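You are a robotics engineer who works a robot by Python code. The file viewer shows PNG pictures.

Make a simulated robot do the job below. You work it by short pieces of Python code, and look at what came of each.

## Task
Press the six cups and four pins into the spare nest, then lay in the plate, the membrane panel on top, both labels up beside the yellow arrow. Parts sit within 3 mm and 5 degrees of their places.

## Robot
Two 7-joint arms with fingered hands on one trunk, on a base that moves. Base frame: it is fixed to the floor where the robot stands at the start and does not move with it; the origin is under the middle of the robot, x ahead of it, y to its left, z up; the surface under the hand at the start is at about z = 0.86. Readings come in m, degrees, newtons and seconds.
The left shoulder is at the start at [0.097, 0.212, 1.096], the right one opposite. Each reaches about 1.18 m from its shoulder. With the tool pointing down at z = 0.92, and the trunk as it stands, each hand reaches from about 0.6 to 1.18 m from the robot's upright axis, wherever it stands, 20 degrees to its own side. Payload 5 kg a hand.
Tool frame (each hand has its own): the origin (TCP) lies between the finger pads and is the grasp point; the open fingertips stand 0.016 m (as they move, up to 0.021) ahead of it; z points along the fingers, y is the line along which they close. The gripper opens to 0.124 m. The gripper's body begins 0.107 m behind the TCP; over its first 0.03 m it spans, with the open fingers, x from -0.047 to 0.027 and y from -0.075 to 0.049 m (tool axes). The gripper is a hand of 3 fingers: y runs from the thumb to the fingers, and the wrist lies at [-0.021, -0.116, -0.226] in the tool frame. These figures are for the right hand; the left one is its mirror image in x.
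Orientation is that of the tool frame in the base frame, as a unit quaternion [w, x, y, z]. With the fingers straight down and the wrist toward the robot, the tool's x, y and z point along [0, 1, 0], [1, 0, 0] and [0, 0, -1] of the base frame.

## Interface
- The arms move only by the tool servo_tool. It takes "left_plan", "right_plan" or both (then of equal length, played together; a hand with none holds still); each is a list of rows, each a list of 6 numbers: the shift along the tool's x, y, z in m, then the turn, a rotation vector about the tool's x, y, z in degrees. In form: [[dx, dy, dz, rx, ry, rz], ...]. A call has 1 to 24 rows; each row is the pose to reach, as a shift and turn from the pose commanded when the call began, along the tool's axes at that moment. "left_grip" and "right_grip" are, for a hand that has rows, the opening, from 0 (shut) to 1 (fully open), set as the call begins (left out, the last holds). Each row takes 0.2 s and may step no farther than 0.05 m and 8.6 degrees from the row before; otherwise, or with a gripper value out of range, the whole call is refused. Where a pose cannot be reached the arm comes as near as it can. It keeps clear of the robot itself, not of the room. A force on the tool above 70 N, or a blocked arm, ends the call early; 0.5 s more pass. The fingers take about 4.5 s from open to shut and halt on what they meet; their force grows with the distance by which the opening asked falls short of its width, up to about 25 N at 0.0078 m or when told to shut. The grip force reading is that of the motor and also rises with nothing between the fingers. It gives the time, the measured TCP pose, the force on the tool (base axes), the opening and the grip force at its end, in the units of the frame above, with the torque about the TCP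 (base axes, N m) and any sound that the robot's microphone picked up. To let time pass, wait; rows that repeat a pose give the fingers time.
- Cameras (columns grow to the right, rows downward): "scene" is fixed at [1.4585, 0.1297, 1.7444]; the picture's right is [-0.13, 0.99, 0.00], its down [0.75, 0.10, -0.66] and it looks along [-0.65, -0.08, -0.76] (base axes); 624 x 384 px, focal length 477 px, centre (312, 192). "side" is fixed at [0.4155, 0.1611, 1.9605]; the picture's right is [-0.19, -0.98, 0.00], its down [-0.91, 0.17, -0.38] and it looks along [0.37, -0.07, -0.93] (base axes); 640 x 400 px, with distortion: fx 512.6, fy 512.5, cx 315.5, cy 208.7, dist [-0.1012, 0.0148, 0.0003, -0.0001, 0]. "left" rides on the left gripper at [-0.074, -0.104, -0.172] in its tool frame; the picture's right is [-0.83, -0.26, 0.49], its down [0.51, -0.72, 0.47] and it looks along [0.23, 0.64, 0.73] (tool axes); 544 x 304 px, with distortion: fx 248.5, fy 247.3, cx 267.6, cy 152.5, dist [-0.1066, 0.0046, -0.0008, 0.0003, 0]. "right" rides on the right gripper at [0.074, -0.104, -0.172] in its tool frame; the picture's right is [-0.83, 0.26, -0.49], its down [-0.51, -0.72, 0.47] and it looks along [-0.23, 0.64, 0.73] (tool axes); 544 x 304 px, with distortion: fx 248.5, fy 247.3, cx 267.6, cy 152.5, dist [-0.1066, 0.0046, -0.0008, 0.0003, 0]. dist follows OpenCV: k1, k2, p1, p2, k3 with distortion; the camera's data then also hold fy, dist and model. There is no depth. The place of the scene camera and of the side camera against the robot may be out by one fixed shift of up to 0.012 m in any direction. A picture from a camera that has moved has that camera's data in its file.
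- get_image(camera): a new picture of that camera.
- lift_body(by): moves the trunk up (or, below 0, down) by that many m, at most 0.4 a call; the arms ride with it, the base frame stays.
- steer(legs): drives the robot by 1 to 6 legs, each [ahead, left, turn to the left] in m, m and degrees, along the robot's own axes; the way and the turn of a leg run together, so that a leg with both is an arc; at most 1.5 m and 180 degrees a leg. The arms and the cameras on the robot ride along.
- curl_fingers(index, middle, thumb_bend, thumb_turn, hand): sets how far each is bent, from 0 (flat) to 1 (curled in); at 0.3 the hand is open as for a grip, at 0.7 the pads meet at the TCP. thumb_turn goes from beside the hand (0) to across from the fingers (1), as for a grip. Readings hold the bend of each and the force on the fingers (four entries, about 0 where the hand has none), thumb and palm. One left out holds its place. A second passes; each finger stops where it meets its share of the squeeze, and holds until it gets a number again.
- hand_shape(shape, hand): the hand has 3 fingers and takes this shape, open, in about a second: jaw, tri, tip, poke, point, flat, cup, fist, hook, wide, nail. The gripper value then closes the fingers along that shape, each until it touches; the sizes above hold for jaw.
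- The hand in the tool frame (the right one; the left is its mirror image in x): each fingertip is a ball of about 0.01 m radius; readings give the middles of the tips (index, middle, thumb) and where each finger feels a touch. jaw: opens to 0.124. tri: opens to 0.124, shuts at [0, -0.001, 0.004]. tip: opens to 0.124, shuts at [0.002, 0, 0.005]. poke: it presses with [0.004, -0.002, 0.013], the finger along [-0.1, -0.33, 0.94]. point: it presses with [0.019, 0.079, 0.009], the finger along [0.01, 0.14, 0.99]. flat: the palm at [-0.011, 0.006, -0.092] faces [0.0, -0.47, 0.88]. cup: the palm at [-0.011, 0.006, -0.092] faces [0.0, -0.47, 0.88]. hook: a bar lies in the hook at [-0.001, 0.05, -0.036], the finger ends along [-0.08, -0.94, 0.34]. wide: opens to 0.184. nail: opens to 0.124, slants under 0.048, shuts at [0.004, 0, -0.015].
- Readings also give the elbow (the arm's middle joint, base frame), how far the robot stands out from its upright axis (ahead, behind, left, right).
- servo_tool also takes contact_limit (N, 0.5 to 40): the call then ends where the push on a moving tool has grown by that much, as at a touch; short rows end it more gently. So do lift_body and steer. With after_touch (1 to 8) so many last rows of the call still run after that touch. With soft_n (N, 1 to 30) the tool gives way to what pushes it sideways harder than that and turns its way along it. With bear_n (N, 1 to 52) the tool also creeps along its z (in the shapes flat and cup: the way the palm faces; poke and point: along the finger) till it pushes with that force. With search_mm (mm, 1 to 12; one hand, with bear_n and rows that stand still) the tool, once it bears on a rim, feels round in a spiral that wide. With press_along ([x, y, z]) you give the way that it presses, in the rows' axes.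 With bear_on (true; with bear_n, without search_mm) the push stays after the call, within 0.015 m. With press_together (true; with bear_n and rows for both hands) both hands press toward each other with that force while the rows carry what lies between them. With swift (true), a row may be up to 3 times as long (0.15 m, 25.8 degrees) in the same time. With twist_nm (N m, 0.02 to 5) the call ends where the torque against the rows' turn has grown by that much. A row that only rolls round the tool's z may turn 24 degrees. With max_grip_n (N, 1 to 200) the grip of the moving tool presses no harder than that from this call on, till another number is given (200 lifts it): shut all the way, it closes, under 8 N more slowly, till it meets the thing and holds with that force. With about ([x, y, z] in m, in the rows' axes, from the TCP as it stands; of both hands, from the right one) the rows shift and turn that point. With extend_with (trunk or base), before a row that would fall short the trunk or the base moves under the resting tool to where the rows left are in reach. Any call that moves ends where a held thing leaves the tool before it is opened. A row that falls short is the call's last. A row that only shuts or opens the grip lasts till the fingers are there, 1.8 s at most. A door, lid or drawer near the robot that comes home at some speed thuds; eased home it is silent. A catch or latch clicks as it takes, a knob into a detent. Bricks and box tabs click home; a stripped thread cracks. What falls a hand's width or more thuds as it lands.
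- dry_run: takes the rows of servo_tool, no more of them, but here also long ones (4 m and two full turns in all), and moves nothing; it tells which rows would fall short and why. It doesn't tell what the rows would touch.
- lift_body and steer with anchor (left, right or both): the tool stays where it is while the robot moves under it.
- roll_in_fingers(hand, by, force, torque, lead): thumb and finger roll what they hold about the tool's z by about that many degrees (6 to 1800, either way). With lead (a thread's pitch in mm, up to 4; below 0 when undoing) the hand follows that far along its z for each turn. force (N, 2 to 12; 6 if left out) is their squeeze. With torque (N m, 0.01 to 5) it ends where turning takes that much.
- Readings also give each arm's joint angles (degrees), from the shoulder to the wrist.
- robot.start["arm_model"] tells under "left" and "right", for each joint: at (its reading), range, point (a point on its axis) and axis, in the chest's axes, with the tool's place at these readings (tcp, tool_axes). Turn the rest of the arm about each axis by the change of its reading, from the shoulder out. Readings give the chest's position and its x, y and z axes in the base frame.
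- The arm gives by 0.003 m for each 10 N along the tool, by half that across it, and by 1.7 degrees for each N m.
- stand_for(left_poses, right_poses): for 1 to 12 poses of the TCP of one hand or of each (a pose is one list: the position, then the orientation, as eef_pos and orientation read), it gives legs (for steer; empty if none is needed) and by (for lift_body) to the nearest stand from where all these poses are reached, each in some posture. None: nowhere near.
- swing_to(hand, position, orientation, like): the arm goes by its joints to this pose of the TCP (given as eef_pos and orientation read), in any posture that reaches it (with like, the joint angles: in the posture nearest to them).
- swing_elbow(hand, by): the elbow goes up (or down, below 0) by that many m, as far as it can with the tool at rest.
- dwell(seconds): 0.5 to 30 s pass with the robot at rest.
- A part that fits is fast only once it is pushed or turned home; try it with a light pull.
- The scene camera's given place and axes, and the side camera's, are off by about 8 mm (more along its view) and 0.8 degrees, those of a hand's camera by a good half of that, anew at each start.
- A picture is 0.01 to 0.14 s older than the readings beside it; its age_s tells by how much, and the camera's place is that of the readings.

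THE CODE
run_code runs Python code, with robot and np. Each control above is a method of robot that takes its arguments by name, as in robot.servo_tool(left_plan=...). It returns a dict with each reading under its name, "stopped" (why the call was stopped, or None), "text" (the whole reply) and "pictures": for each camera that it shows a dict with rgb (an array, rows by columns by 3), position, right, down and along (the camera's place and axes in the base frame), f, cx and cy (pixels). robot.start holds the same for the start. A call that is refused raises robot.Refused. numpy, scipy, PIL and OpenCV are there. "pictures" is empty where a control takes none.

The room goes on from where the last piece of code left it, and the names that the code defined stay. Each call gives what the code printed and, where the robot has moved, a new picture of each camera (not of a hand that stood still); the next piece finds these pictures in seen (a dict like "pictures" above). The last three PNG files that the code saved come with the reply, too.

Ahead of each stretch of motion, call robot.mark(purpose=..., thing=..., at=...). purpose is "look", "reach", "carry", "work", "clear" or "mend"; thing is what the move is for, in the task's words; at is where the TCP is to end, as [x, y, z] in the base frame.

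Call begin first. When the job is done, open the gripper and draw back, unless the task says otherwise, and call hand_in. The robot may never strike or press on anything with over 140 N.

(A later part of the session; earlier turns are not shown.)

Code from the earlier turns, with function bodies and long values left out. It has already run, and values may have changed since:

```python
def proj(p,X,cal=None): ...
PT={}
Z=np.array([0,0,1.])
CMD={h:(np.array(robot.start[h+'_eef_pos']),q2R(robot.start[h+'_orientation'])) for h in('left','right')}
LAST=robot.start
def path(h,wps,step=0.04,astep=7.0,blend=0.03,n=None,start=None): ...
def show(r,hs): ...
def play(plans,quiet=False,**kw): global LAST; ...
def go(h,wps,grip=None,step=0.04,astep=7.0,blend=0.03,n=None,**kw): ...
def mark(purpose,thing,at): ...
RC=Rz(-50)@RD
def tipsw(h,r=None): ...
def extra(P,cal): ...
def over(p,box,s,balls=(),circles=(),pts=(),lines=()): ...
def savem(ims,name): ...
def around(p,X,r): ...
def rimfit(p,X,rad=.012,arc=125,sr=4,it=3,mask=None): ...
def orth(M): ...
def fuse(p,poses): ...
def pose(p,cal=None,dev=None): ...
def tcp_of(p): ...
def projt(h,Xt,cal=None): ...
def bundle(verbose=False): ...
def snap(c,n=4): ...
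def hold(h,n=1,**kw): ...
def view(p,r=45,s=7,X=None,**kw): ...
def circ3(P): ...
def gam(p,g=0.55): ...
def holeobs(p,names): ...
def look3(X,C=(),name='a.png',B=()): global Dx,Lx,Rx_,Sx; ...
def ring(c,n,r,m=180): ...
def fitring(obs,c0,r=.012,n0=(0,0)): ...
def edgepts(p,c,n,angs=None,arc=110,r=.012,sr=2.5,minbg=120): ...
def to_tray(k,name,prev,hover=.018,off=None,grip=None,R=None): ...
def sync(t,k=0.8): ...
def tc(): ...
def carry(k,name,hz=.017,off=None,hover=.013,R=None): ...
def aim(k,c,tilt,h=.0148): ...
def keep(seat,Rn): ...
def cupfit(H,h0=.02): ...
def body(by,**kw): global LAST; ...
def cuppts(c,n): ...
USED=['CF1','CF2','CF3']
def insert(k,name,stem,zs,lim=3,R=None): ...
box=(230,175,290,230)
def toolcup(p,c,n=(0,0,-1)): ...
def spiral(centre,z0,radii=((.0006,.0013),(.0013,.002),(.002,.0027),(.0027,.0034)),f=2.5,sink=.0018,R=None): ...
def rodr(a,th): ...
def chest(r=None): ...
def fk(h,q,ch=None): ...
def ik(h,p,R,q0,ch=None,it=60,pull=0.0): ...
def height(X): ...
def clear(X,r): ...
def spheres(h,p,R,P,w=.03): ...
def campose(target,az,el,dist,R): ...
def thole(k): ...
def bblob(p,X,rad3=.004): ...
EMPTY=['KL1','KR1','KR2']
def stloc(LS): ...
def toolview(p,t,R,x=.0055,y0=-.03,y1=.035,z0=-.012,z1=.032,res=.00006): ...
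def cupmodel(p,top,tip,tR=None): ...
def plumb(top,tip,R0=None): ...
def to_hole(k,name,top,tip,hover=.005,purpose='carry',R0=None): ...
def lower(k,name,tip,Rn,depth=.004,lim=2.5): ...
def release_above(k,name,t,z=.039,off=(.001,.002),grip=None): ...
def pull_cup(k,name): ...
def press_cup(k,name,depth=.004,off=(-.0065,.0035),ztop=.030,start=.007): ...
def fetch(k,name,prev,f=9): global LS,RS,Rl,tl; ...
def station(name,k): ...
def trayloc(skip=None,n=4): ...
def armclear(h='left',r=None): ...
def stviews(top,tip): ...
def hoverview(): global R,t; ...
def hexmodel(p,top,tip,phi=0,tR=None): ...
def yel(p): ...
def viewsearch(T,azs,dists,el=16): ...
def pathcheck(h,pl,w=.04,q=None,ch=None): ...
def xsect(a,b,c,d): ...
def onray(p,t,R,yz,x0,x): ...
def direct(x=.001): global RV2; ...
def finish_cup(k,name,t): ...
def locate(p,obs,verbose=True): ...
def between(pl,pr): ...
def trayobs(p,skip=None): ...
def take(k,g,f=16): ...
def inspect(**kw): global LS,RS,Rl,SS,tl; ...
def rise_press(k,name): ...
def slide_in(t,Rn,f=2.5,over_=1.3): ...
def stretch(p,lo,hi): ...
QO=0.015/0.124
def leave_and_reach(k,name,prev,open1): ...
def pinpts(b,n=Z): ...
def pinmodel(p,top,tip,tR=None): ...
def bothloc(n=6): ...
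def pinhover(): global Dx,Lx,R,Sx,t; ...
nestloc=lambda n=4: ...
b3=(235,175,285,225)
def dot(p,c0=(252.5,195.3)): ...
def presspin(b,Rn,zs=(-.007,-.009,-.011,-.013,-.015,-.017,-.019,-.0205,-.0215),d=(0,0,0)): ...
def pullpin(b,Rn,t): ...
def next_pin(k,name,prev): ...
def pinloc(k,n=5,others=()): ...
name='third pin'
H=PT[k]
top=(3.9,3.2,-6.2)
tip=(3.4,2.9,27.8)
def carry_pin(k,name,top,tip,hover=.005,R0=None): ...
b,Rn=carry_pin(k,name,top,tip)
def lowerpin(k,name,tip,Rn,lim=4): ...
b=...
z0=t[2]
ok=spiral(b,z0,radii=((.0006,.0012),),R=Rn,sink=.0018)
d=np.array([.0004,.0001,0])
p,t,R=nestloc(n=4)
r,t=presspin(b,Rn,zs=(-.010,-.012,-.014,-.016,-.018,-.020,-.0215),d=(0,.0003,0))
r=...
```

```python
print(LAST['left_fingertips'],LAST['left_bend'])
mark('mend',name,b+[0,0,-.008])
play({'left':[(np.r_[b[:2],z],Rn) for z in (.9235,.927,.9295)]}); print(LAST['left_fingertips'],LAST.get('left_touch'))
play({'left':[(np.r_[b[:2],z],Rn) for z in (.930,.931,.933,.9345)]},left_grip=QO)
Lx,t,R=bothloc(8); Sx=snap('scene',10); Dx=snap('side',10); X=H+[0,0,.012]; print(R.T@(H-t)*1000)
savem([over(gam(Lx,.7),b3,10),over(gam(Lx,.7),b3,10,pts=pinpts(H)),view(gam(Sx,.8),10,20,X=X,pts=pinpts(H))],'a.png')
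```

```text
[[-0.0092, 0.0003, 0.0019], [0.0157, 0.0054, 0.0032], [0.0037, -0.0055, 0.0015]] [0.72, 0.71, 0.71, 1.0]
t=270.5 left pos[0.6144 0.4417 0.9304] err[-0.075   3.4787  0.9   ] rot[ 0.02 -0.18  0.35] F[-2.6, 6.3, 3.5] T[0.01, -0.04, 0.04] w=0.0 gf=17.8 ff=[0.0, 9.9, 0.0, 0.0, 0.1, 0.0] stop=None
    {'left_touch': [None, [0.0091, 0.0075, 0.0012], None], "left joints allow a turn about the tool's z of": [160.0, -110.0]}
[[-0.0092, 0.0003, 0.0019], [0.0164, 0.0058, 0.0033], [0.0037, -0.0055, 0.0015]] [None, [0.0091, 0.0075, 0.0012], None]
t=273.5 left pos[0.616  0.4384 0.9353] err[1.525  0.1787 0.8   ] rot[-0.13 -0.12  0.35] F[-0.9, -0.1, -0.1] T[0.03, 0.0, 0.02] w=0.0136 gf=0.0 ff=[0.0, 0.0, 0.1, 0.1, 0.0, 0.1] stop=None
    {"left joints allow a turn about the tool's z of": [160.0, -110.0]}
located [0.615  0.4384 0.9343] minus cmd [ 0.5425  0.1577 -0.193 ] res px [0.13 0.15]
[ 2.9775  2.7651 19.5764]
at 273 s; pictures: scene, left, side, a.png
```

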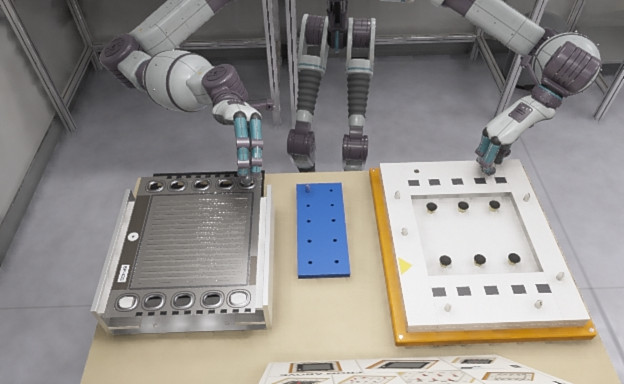

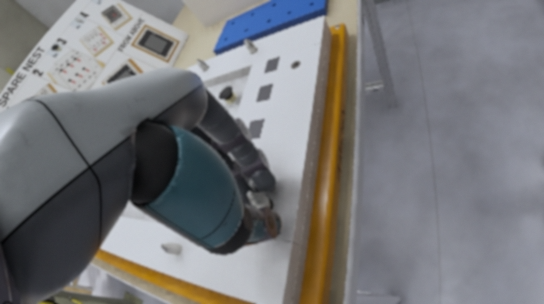

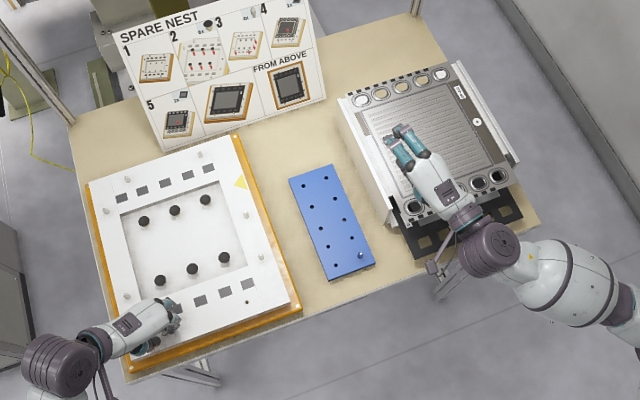

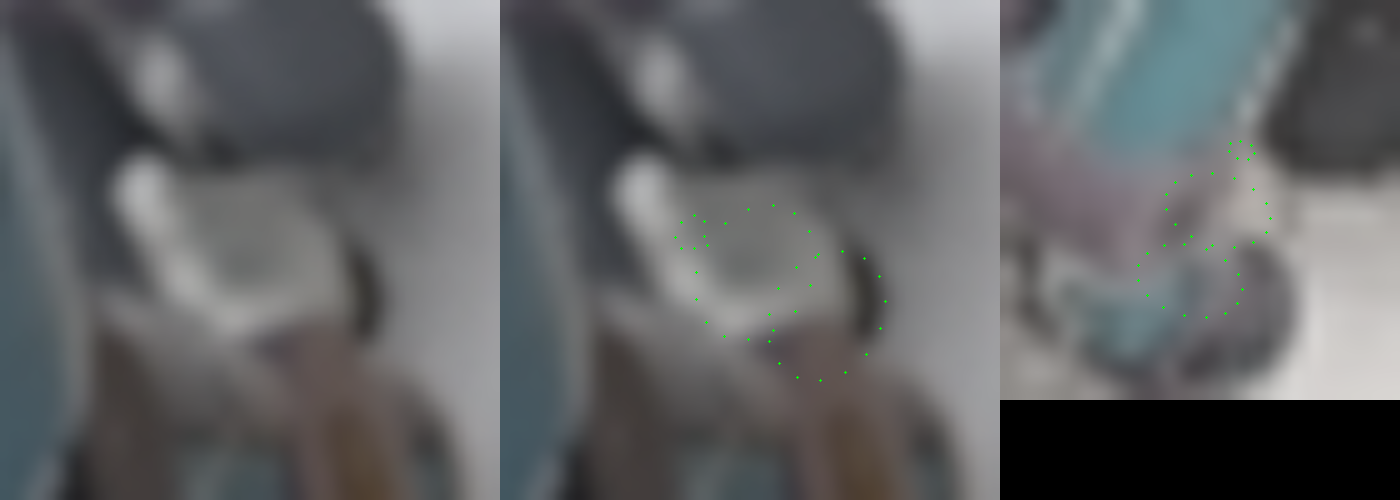

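```python
sync(t,.8)
g=H-RC@np.array([-.0043,-.0008,.0224]); mark('mend',name,g)
play({'left':path('left',[(g,RC)],n=4)})
Lx,t,R=bothloc(5); print(R.T@(H-t)*1000)
hold('left',1,left_grip=0.0,max_grip_n=16); print(LAST['left_fingertips'],LAST.get('left_touch'))
L2,t,R=bothloc(5); print(R.T@(H-t)*1000)
savem([over(gam(Lx,.7),box,9,pts=pinpts(H+[0,0,.0064])),over(gam(L2,.7),box,9,pts=pinpts(H+[0,0,.0064]))],'a.png')
```

```text
t=274.9 left pos[0.6232 0.4408 0.9358] err[-0.022   0.3888 -1.4031] rot[-0.04  0.11  0.24] F[0.0, -0.5, 0.3] T[0.01, -0.03, -0.03] w=0.0149 gf=0.1 ff=[0.1, 0.0, 0.1, 0.0, 0.0, 0.0] stop=None
    {"left joints allow a turn about the tool's z of": [160.0, -110.0]}
located [0.6234 0.4408 0.9363] minus cmd [ 0.1751  0.3418 -0.8614] res px [0.17 0.15]
[-4.6649 -0.6452 21.5364]
t=276.4 left pos[0.6234 0.4406 0.9356] err[ 0.178   0.1888 -1.6031] rot[-0.04  0.11  0.35] F[0.3, -0.8, 0.1] T[0.02, 0.0, 0.01] w=0.0063 gf=7.1 ff=[5.2, 0.0, 0.0, 0.0, 5.0, 0.0] stop=None
    {'left_mean force': [-0.11, -0.23, 0.14], 'left_touch': [[-0.0061, 0.0071, 0.0061], None, [-0.0027, -0.0049, 0.0034]], 'right_mean force': [-0.09, 0.23, 0.07], "left joints allow a turn about the tool's z of": [160.0, -110.0]}
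[[-0.0098, 0.0142, 0.0051], [0.0154, 0.0087, 0.0028], [0.0004, -0.0129, 0.003]] [[-0.0061, 0.0071, 0.0061], None, [-0.0027, -0.0049, 0.0034]]
located [0.6235 0.4406 0.9362] minus cmd [ 0.2354  0.1813 -1.0115] res px [0.17 0.16]
[-4.6053 -0.8091 21.3868]
at 276 s; pictures: scene, left, side, a.png
```

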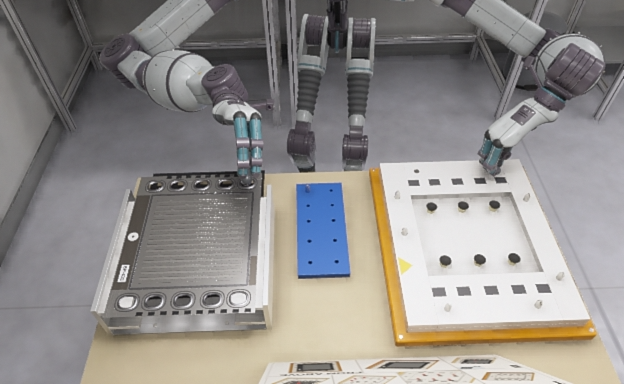

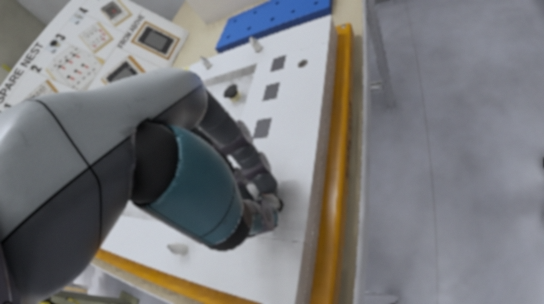

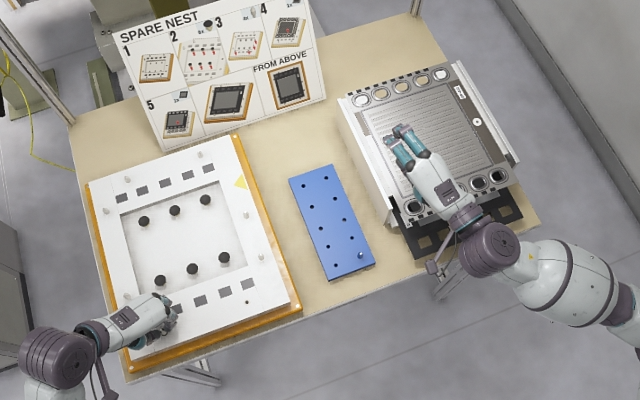

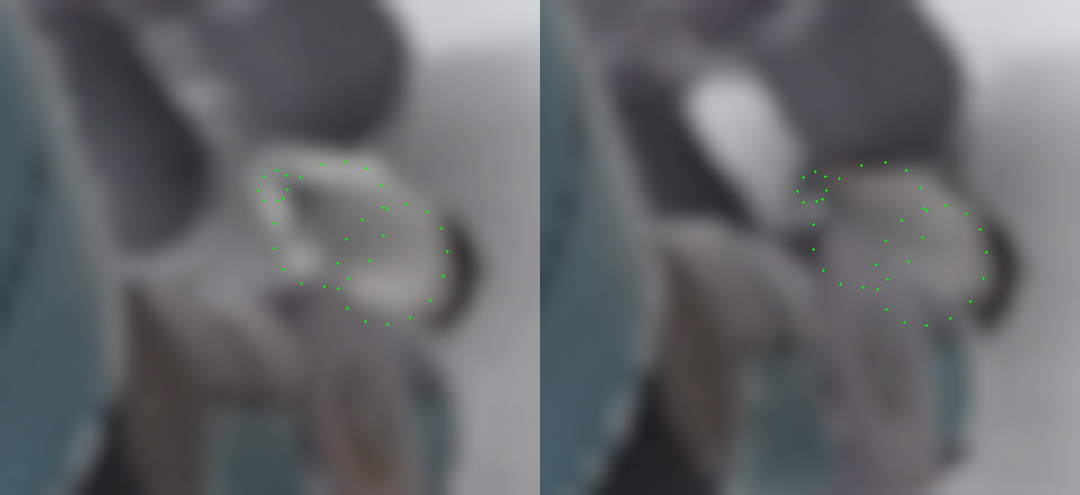

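```python
b=g+RC@np.array([0,-.0012,0]); mark('work',name,np.r_[b[:2],.93])
r=play({'left':[(np.r_[b[:2],z],RC) for z in (.936,.934,.932,.930,.928,.926,.924,.9225,.9215)]},contact_limit=24); print(LAST['left_fingertips'])
if r['stopped']: keep(b,RC)
L2,t,R=bothloc(5); print(R.T@(H-t)*1000)
savem([over(gam(L2,.7),box,9),over(gam(L2,.7),box,9,pts=pinpts(H))],'a.png')
```

```text
t=278.6 left pos[0.6214 0.4419 0.9311] err[-1.0506  0.5695  9.6   ] rot[-0.21 -0.44  0.35] F[1.7, 1.3, 18.6] T[-0.25, 0.01, 0.07] w=0.0048 gf=16.4 ff=[23.6, 0.1, 0.0, 0.0, 14.1, 0.0] stop=None
    {'left_touch': [[-0.0101, 0.0105, 0.0089], None, [-0.002, -0.004, 0.0028]], "left joints allow a turn about the tool's z of": [160.0, -110.0]}
[[-0.0093, 0.0129, 0.005], [0.0151, 0.004, 0.002], [0.0009, -0.0106, 0.0017]]
located [0.6235 0.4402 0.9292] minus cmd [ 1.0377 -1.108   7.7202] res px [0.41 0.12 0.15]
[-4.4083 -1.2598 14.3975]
at 279 s; pictures: scene, left, side, a.png
```

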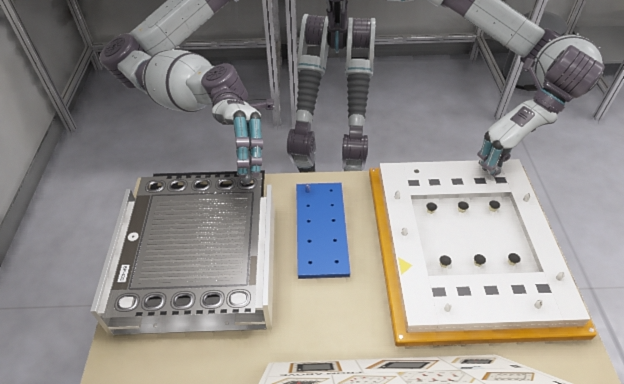

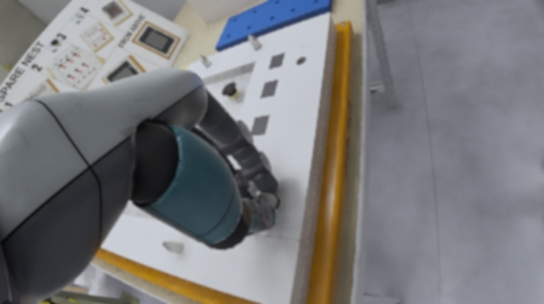

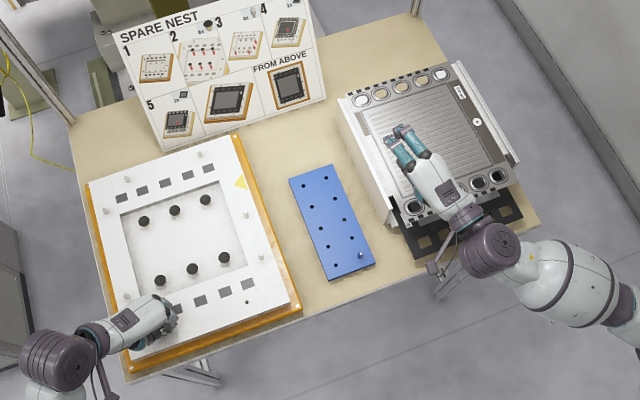

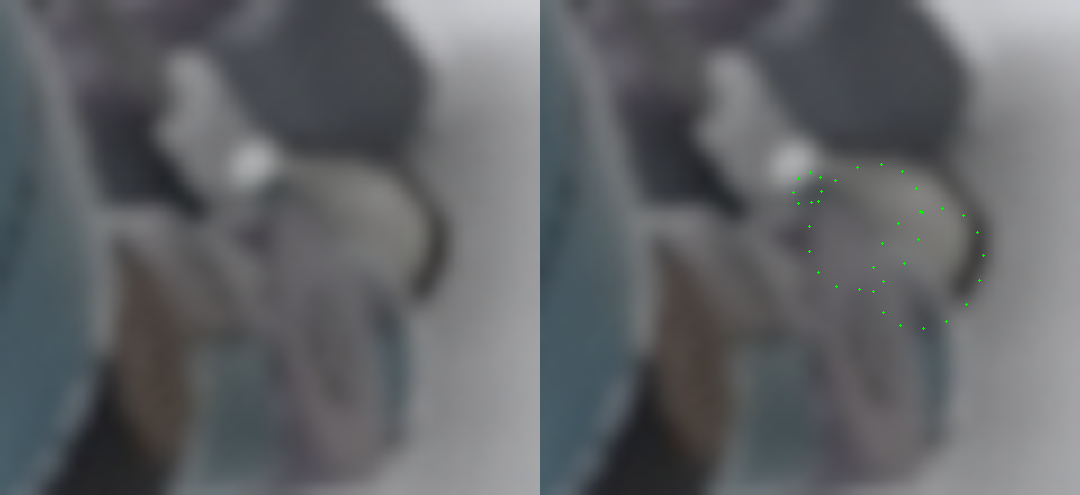

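```python
def higher_press(b,Rn,ztop=.9358,zend=.9225):
    play({'left':[(np.r_[b[:2],z],Rn) for z in (.926,.930,.931,.933,ztop)]},left_grip=.012/.124)
    hold('left',1,left_grip=0.0,max_grip_n=18); print(LAST['left_fingertips'])
    r=play({'left':[(np.r_[b[:2],z],Rn) for z in np.linspace(ztop-.002,zend,7)]},contact_limit=26); print(LAST['left_fingertips'])
    if r['stopped']: keep(b,Rn)
    L2,t,R=bothloc(5); print(R.T@(H-t)*1000)
    savem([over(gam(L2,.7),box,9),over(gam(L2,.7),box,9,pts=pinpts(H))],'a.png'); return r,t
r,t=higher_press(b,RC)
```

```text
t=280.1 left pos[0.6211 0.4421 0.935 ] err[-1.3506  0.7695 -0.8   ] rot[0.11 0.04 0.24] F[-0.3, 0.1, 0.3] T[0.01, 0.04, 0.03] w=0.0105 gf=0.0 ff=[0.4, 0.0, 0.1, 0.0, 0.0, 0.1] stop=None
    {'left_touch': [[-0.0058, 0.0077, 0.0074], None, None], "left joints allow a turn about the tool's z of": [160.0, -110.0]}
t=281.3 left pos[0.6209 0.4423 0.9355] err[-1.5506  0.9695 -0.3   ] rot[0.11 0.04 0.35] F[-1.3, 1.6, 0.8] T[0.01, -0.01, 0.03] w=0.0027 gf=18.2 ff=[10.6, 0.0, 0.0, 0.1, 12.1, 0.0] stop=None
    {'left_mean force': [-0.44, 0.13, 0.18], 'left_touch': [[-0.0055, 0.0093, 0.0067], None, [-0.0018, -0.0024, 0.0057]], 'right_mean force': [0.11, 0.05, 0.1], "left joints allow a turn about the tool's z of": [160.0, -110.0]}
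[[-0.0092, 0.0129, 0.0054], [0.0157, 0.0041, 0.003], [0.0019, -0.0098, 0.0024]]
t=283.2 left pos[0.621  0.4428 0.9337] err[-1.4506  1.4695 11.2   ] rot[ 0.08 -0.22  0.24] F[-4.0, 1.9, 17.9] T[-0.05, -0.01, -0.01] w=0.0016 gf=18.5 ff=[15.6, 0.0, 0.0, 0.0, 23.8, 0.0] stop=None
    {'left_touch': [[-0.0063, 0.008, 0.006], None, [-0.0004, -0.003, 0.0055]], "left joints allow a turn about the tool's z of": [160.0, -110.0], 'heard': 'snap'}
[[-0.0092, 0.0129, 0.0054], [0.0163, 0.0029, 0.0014], [0.0019, -0.0082, 0.0015]]
located [0.6224 0.4408 0.9312] minus cmd [-0.0903 -0.5257  8.698 ] res px [0.1  0.47 0.14 0.32]
[-3.9506 -0.0028 16.3812]
at 283 s; pictures: scene, left, side, a.png
```

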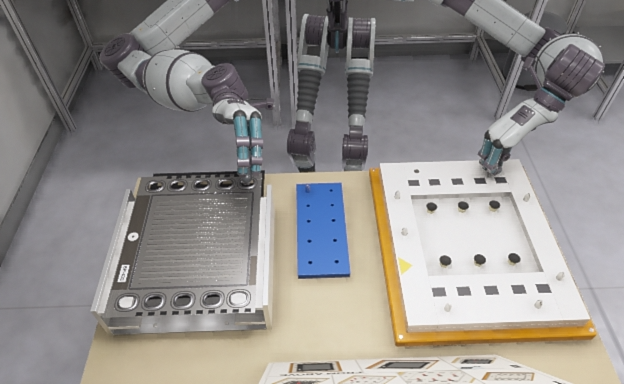

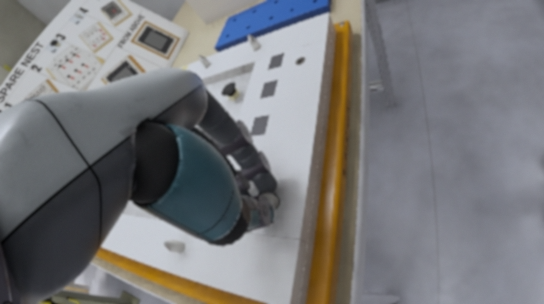

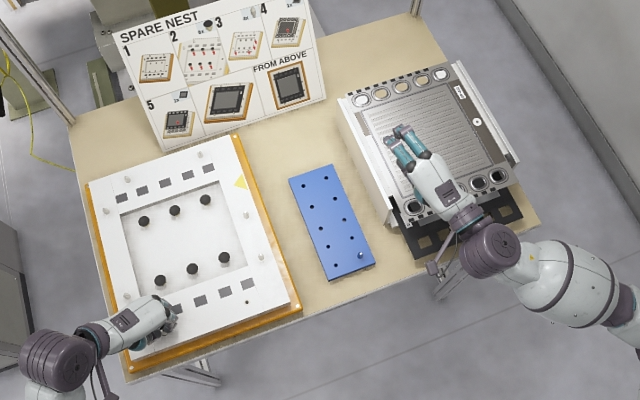

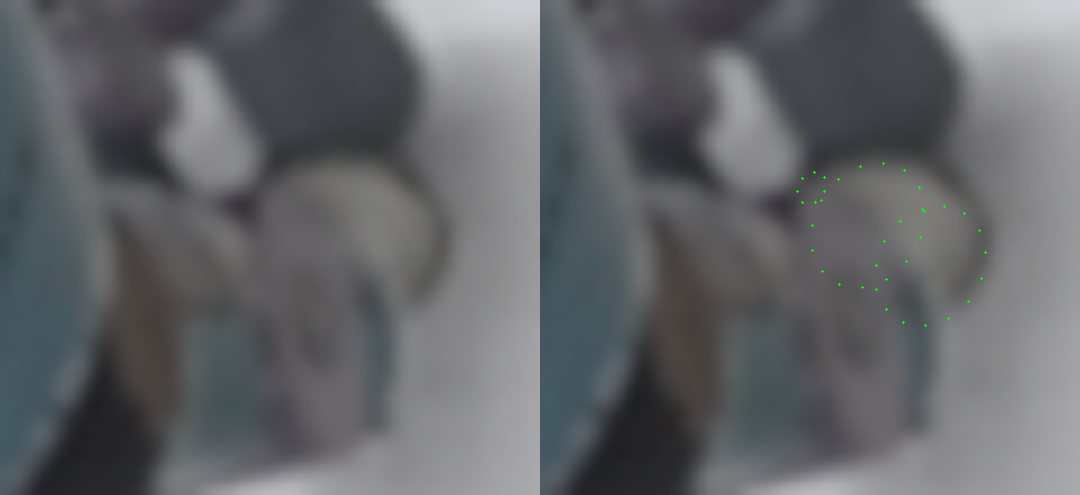

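```python
z0=CMD['left'][0][2]; z1=t[2]+.0045
r=play({'left':[(np.r_[b[:2],z0+(z1-z0)*s],RC) for s in (.25,.55,.8,1)]})
p,t2,R=nestloc(); print((t2-H)*1000)
savem([over(gam(p,.7),box,9,pts=pinpts(H))],'b.png')
if r['left_force'][2]<-1.2:
    USED.append('PNl'); OFFQ=np.array([.0025,.004,.018])
    g=next_pin('QR2','fourth pin','third pin')
    Lx,t,R=pinloc('QR2'); Sx=snap('scene',8)
    savem([view(gam(Lx,.6),35,8,X=PT['QR2']+[0,0,.015],pts=pinpts(PT['QR2'])),view(Sx,10,22,X=PT['PNl']+[0,0,.011],pts=pinpts(PT['PNl']))],'a.png')
```

```text
t=284.4 left pos[0.6213 0.4424 0.9344] err[-1.1506  1.0695 -1.298 ] rot[0.07 0.15 0.24] F[-2.7, -0.5, 0.2] T[-0.02, 0.0, 0.02] w=0.0017 gf=17.6 ff=[10.9, 0.0, 0.1, 0.0, 13.1, 0.0] stop=None
    {'left_touch': [[-0.0068, 0.0075, 0.008], None, [0.0005, -0.0016, 0.0045]], "left joints allow a turn about the tool's z of": [160.0, -110.0]}
located [0.6218 0.4419 0.9346] minus cmd [-0.6237  0.5646 -1.1184] res px [0.04 0.08]
[ 2.4131  3.635  19.7766]
at 284 s; pictures: scene, side, b.png
```

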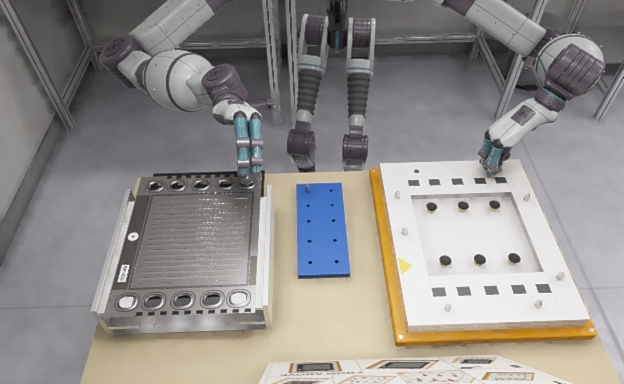

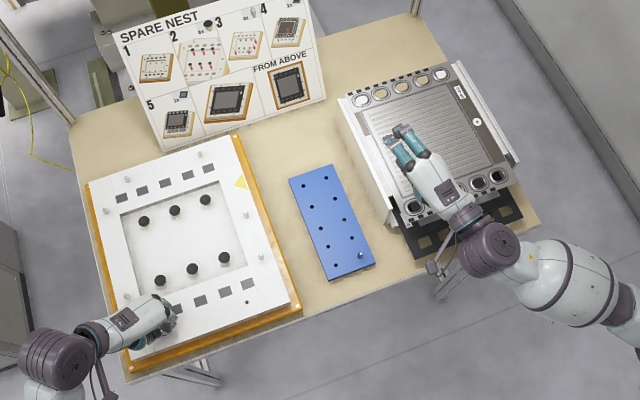

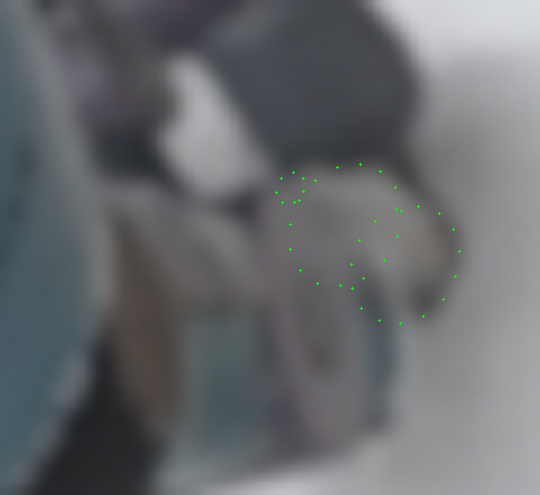

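```python
r=play({'left':[(np.r_[b[:2],z1+s],RC) for s in (.0015,.003)]})
p,t2,R=nestloc(); print((t2-H)*1000)
savem([over(gam(p,.7),box,9),over(gam(p,.7),box,9,pts=pinpts(H))],'b.png')
```

```text
t=285.3 left pos[0.622  0.4415 0.9393] err[-0.4506  0.1695  0.602 ] rot[0.11 0.04 0.35] F[0.1, 0.2, -1.0] T[-0.02, 0.0, -0.01] w=0.0009 gf=7.9 ff=[6.9, 0.0, 0.0, 0.0, 8.7, 0.1] stop=None
    {'left_touch': [[-0.0065, 0.0059, 0.0071], None, [0.0001, 0.0001, 0.0051]], "left joints allow a turn about the tool's z of": [160.0, -110.0]}
located [0.6225 0.4419 0.9387] minus cmd [0.0714 0.5331 0.0476] res px [0.09 0.04 0.07]
[ 3.1083  3.6035 23.9425]
at 285 s; pictures: scene, left, side, b.png
```

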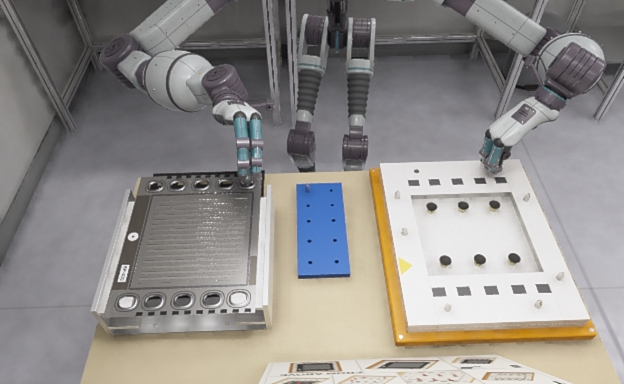

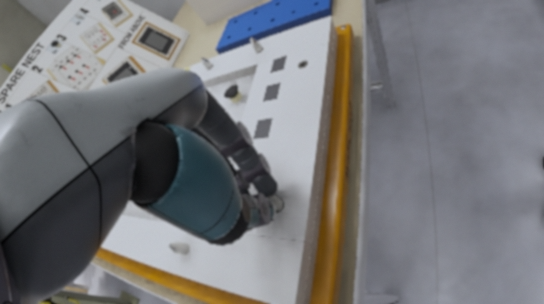

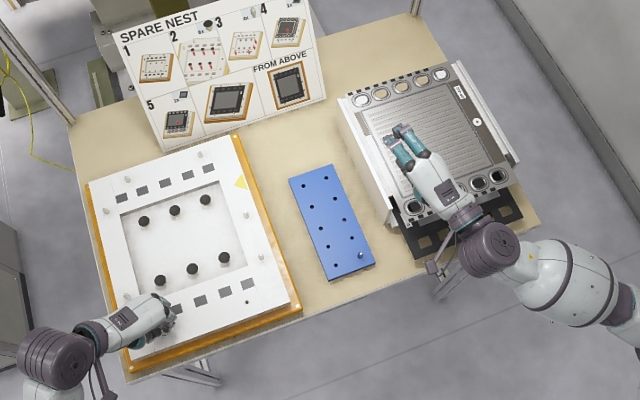

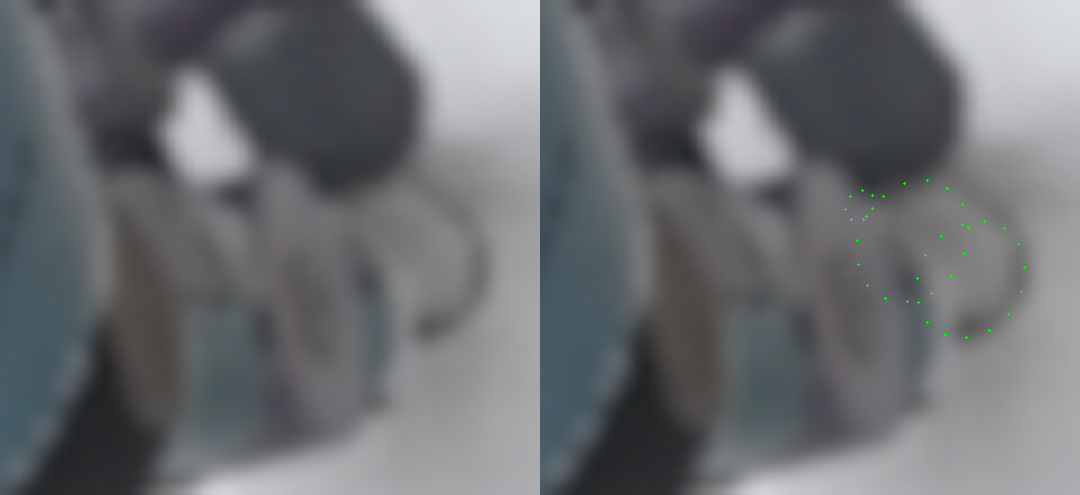

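```python
USED.append('PNl'); OFFQ=np.array([.0025,.0035,.018])
g=PT['QR2']-RC@OFFQ; cl=[between([(g+[0,0,z],RC)],[CMD['right']])[0] for z in (0,.03,.06,.09)]; print(cl)
assert min(cl)>.025
g=next_pin('QR2','fourth pin','third pin')
Lx,t,R=pinloc('QR2'); Sx=snap('scene',8)
savem([view(gam(Lx,.6),35,8,X=PT['QR2']+[0,0,.015],pts=pinpts(PT['QR2'])),view(Sx,10,22,X=PT['PNl']+[0,0,.011],pts=pinpts(PT['PNl']))],'a.png')
```

```text
[np.float64(0.06304149474161694), np.float64(0.04909433137095816), np.float64(0.042089580141436), np.float64(0.037342549079372095)]
t=287.6 left pos[0.6214 0.4422 0.961 ] err[-1.0506  0.8695  0.302 ] rot[0.22 0.08 0.24] F[1.0, -0.1, -0.3] T[-0.02, 0.03, 0.01] w=0.0154 gf=0.1 ff=[0.1, 0.1, 0.0, 0.1, 0.0, 0.0] stop=None
    {"left joints allow a turn about the tool's z of": [160.0, -110.0]}
t=291.4 left pos[0.7102 0.0174 0.919 ] err[3.2276 1.9034 0.7666] rot[0.18 0.19 0.24] F[-0.2, 0.0, 0.2] T[0.02, 0.01, 0.01] w=0.0154 gf=0.0 ff=[0.0, 0.0, 0.1, 0.0, 0.0, 0.1] stop=None
    {"left joints allow a turn about the tool's z of": [130.0, -130.0]}
[0.171 0.058 0.072 0.067 0.082 0.183 0.15  0.335 0.198] [0.0506]
located [0.7093 0.0174 0.9175] minus cmd [ 2.3472  1.8674 -0.7735] res px [0.24 0.09 0.09 0.25 0.09 0.66]
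pin in tool [-0.3959  3.5773 43.215 ]
at 291 s; pictures: scene, left, side, a.png
```

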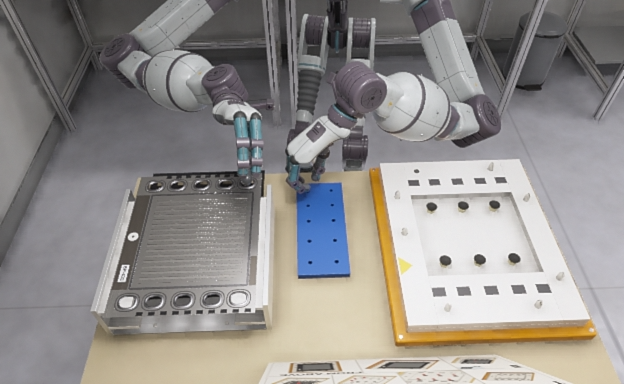

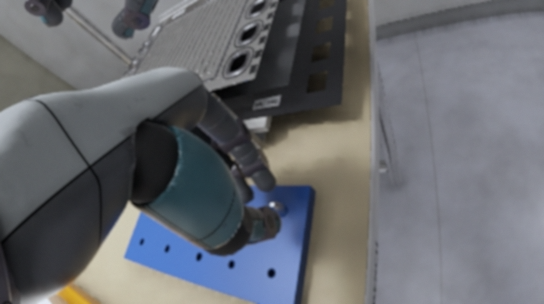

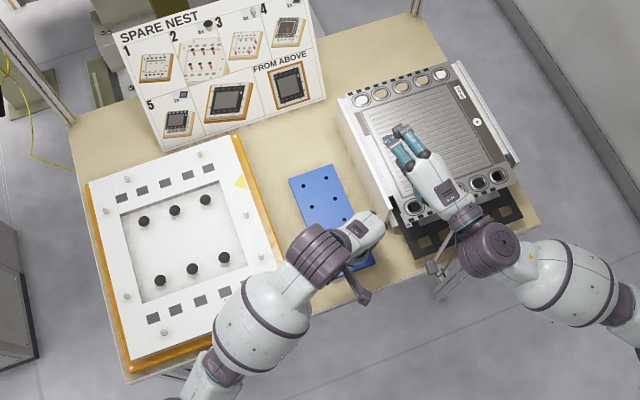

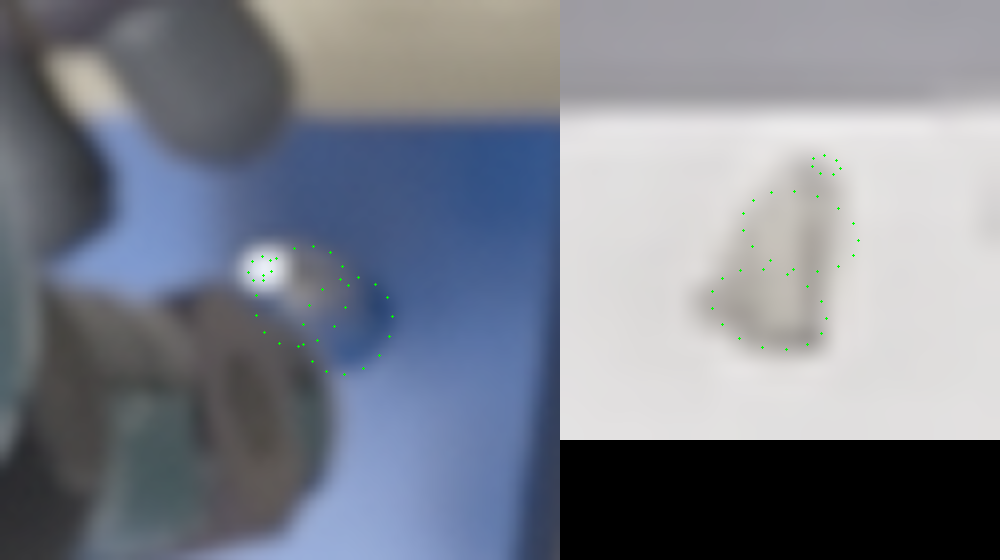

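```python
print(LAST['left_fingertips'])
sync(t,.9); g=PT['QR2']-RC@np.array([.0028,.0038,.018])
play({'left':path('left',[(g+[0,0,.014],RC),(g,RC)],n=5,blend=.008)})
Lx,t,R=pinloc('QR2'); q=R.T@(PT['QR2']-t)*1000; print(dot(Lx,(253.5,196)))
ims=[over(gam(Lx,.55),b3,11,pts=pinpts(PT['QR2']))]
e=np.clip(q-[3.2,4.0,18.3],-3,3)
if np.abs(e).max()<1.6:
    play({'left':[(g+RC@e/1000*(np.abs(e).max()>.6),RC)]},left_grip=0.0,max_grip_n=9)
    if LAST['left_grasp_force']<5: hold('left',1,left_grip=0.0)
    tc(); L2,t,R=trayloc(None,5); print(R.T@(PT['QR2']-t)*1000,dot(L2),proj(L2,PT['QR2']+[0,0,.022])); ims.append(over(gam(L2,.55),b3,11,pts=pinpts(PT['QR2'])))
savem(ims,'a.png')
```

```text
[[-0.0075, 0.017, 0.0057], [0.0165, 0.0172, 0.0034], [-0.0004, -0.0181, 0.0047]]
t=292.7 left pos[0.7065 0.0152 0.8931] err[-0.0498 -0.3335  0.8666] rot[0.07 0.15 0.24] F[0.0, -0.1, 0.1] T[0.0, 0.05, 0.01] w=0.0154 gf=0.0 ff=[0.1, 0.1, 0.0, 0.0, 0.1, 0.0] stop=None
    {"left joints allow a turn about the tool's z of": [130.0, -100.0]}
located [0.706  0.0148 0.8921] minus cmd [-0.5549 -0.7368 -0.1291] res px [0.14 0.04 0.23 0.11 0.43]
pin in tool [ 3.7728  3.6387 17.846 ]
[252.3875 196.774 ]
t=294.2 left pos[0.7064 0.0151 0.8929] err[-0.1498 -0.4335  0.6666] rot[0.07 0.15 0.13] F[-0.1, 0.3, -0.2] T[0.0, 0.03, 0.03] w=0.0006 gf=6.1 ff=[6.6, 5.3, 0.0, 0.0, 4.9, 0.0] stop=None
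    {'left_mean force': [-0.09, -0.26, 0.43], 'left_touch': [[-0.0015, 0.0049, 0.0052], [0.0088, 0.0064, 0.0043], [0.0021, -0.0021, 0.0041]], 'right_mean force': [0.06, 0.02, -0.1], "left joints allow a turn about the tool's z of": [130.0, -100.0]}
   touch circle [3.9662 3.3132 4.4736] 5.7 tilt [-5.8  5.9] tips [[-0.0087, 0.0065, 0.0053], [0.0153, 0.0113, 0.0054], [-0.0002, -0.0112, 0.0029]]
located [0.7057 0.015  0.8917] minus cmd [-0.8285 -0.5613 -0.5063] res px [0.07 0.04 0.03 0.23 0.26]
[ 3.8358  3.962  17.4715] [250.63   196.3044] [[251.5372 196.2266]]
at 294 s; pictures: scene, left, side, a.png
```

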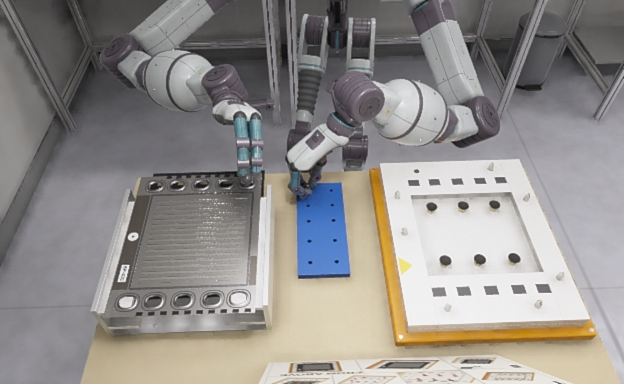

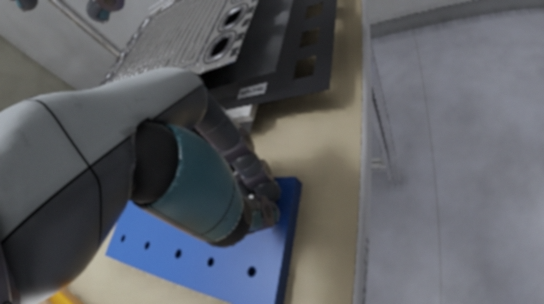

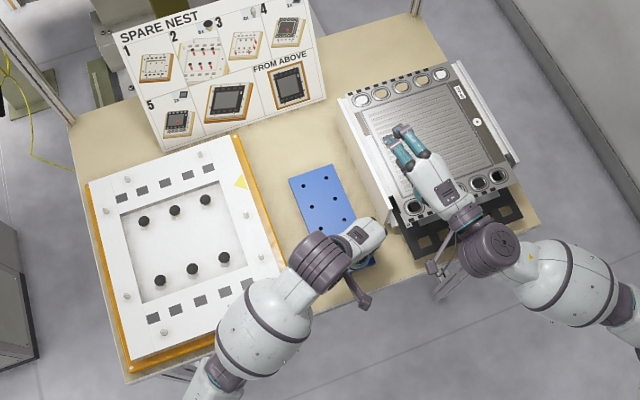

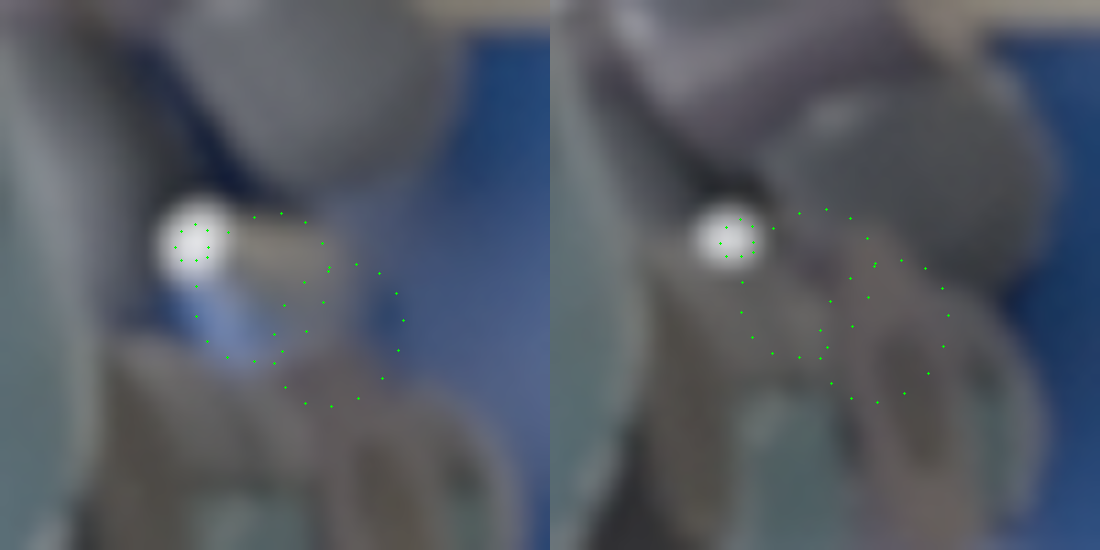

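```python
EMPTY.append('QR2'); top=(4.5,4.0,-6.7); tip=(3.8,3.6,27.3); name='fourth pin'; k='PNr'; H=PT[k]
b,Rn=carry_pin(k,name,top,tip)
pinhover()
```

```text
left ik err 0.0001 hand clear -0.021 arm clear 0.056 [ 66.  53. -15. 121.  76. -87.  -8.] [0.2786 0.5857 0.932 ]
t=297.8 left pos[0.6423 0.2656 0.9476] err[-1.6094 -0.2103  0.6356] rot[0.22 0.04 0.35] F[-0.3, 0.7, -0.5] T[0.02, -0.01, -0.04] w=0.0001 gf=6.7 ff=[3.5, 4.2, 0.0, 0.0, 5.3, 0.0] stop=None
    {'left_touch': [[-0.002, 0.0042, 0.0048], [0.0104, 0.0064, 0.0036], [0.0018, -0.0026, 0.005]], "left joints allow a turn about the tool's z of": [180.0, -150.0]}
   touch circle [4.5515 3.3822 4.3164] 6.6 tilt [-4.7 -4.3] tips [[-0.0087, 0.0065, 0.0053], [0.0158, 0.0093, 0.0033], [-0.0001, -0.0098, 0.0034]]
[0.2795, 0.5844, 0.9299]
located [0.6425 0.266  0.9465] minus cmd [-1.4482  0.2216 -0.4365] res px [0.06 0.06 0.05 0.09 0.23 0.15 0.03 0.14]
stem off hole [-1.5053  0.3359  4.5507]
at 298 s; pictures: scene, left, side, a.png
```

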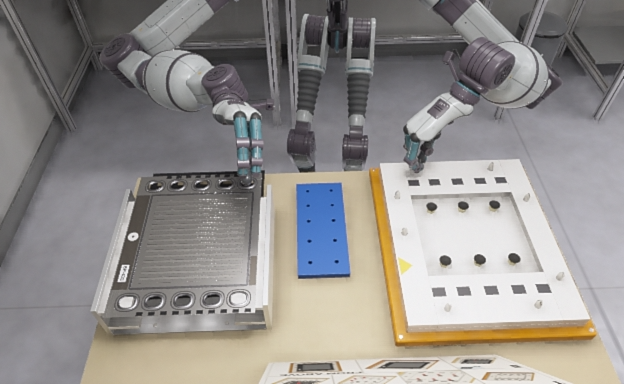

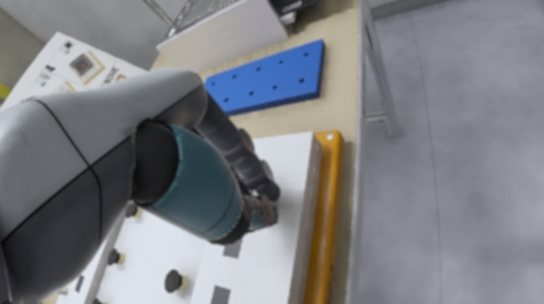

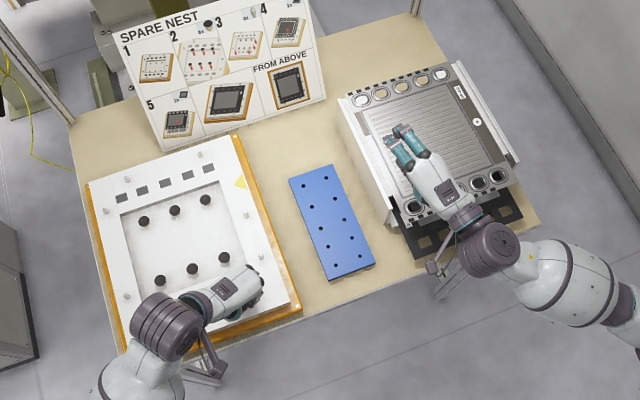

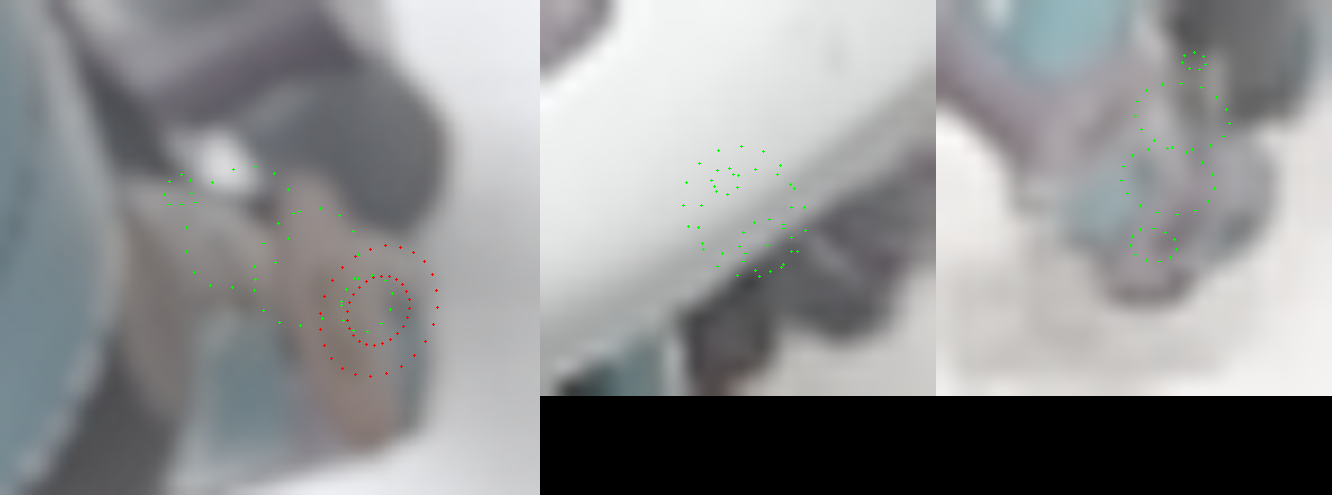

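```python
Lx,t,R=bothloc(16); Sx=snap('scene',16)
b4=(240,183,272,210)
def norm(im,lo=2,hi=98):
    a,c=np.percentile(im,[lo,hi]); return np.clip((im.astype(float)-a)/(c-a)*255,0,255).astype(np.uint8)
savem([norm(over(gam(L2,.5),b4,15)),norm(over(gam(Lx,.5),b4,15),2,95),norm(view(Sx,10,22,X=H+[0,0,.025],pts=[ring(t+R@np.array(top)/1000,Z,.0015,8)]))],'a.png')
```

```text
located [0.6425 0.266  0.9465] minus cmd [-1.4422  0.2156 -0.4347] res px [0.06 0.07 0.06 0.08 0.22 0.15 0.03 0.14]
at 298 s; pictures: a.png
```

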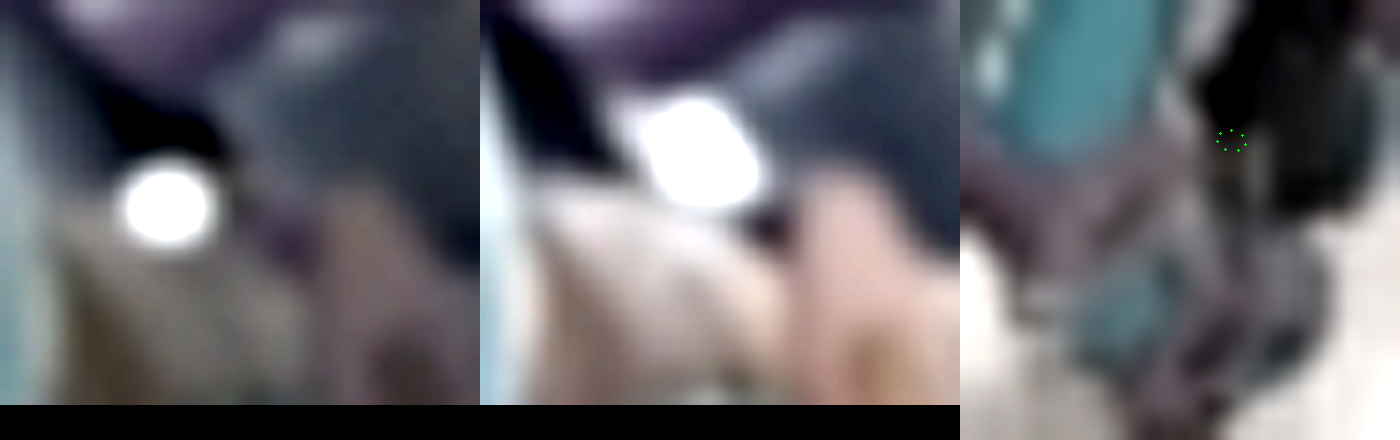

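```python
tip=(3.6,4.4,27.5); b=H-Rn@(np.array(tip)/1000)
sync(t+[-.0003,0,0],1.0)
r,t,e,b=lowerpin(k,name,tip,Rn)
```

```text
t=299.7 left pos[0.6424 0.2659 0.9421] err[-1.1438 -0.6508  5.4409] rot[0.22 0.04 0.35] F[0.0, 0.1, 0.1] T[-0.01, 0.01, 0.01] w=0.0001 gf=7.6 ff=[5.8, 7.1, 0.0, 0.0, 6.6, 0.0] stop=stopped in row 7 (left hand): the force on the tool changed by as much as was asked; the commanded pose now lies on the row's line, as far along as the tool got
    {'left_touch': [[-0.0008, 0.0041, 0.0048], [0.0105, 0.0057, 0.005], [0.0024, -0.0022, 0.0043]], "left joints allow a turn about the tool's z of": [180.0, -150.0], 'stopped in row 7 (left hand)': "the force on the tool changed by as much as was asked; the commanded pose now lies on the row's line, as far along as the tool got"}
   touch circle [5.1046 3.1202 4.7548] 6.0 tilt [0.3 4.7] tips [[-0.0078, 0.0063, 0.0048], [0.0159, 0.0094, 0.0054], [-0.0001, -0.0098, 0.0034]]
located [0.6428 0.2655 0.9414] minus cmd [ 0.3806 -0.3718 -0.657 ] res px [0.3  0.02 0.09 0.28 0.1  0.04 0.13]
stem off hole [-0.8156 -0.849  -0.7333]
at 300 s; pictures: scene, left, side, a.png
```

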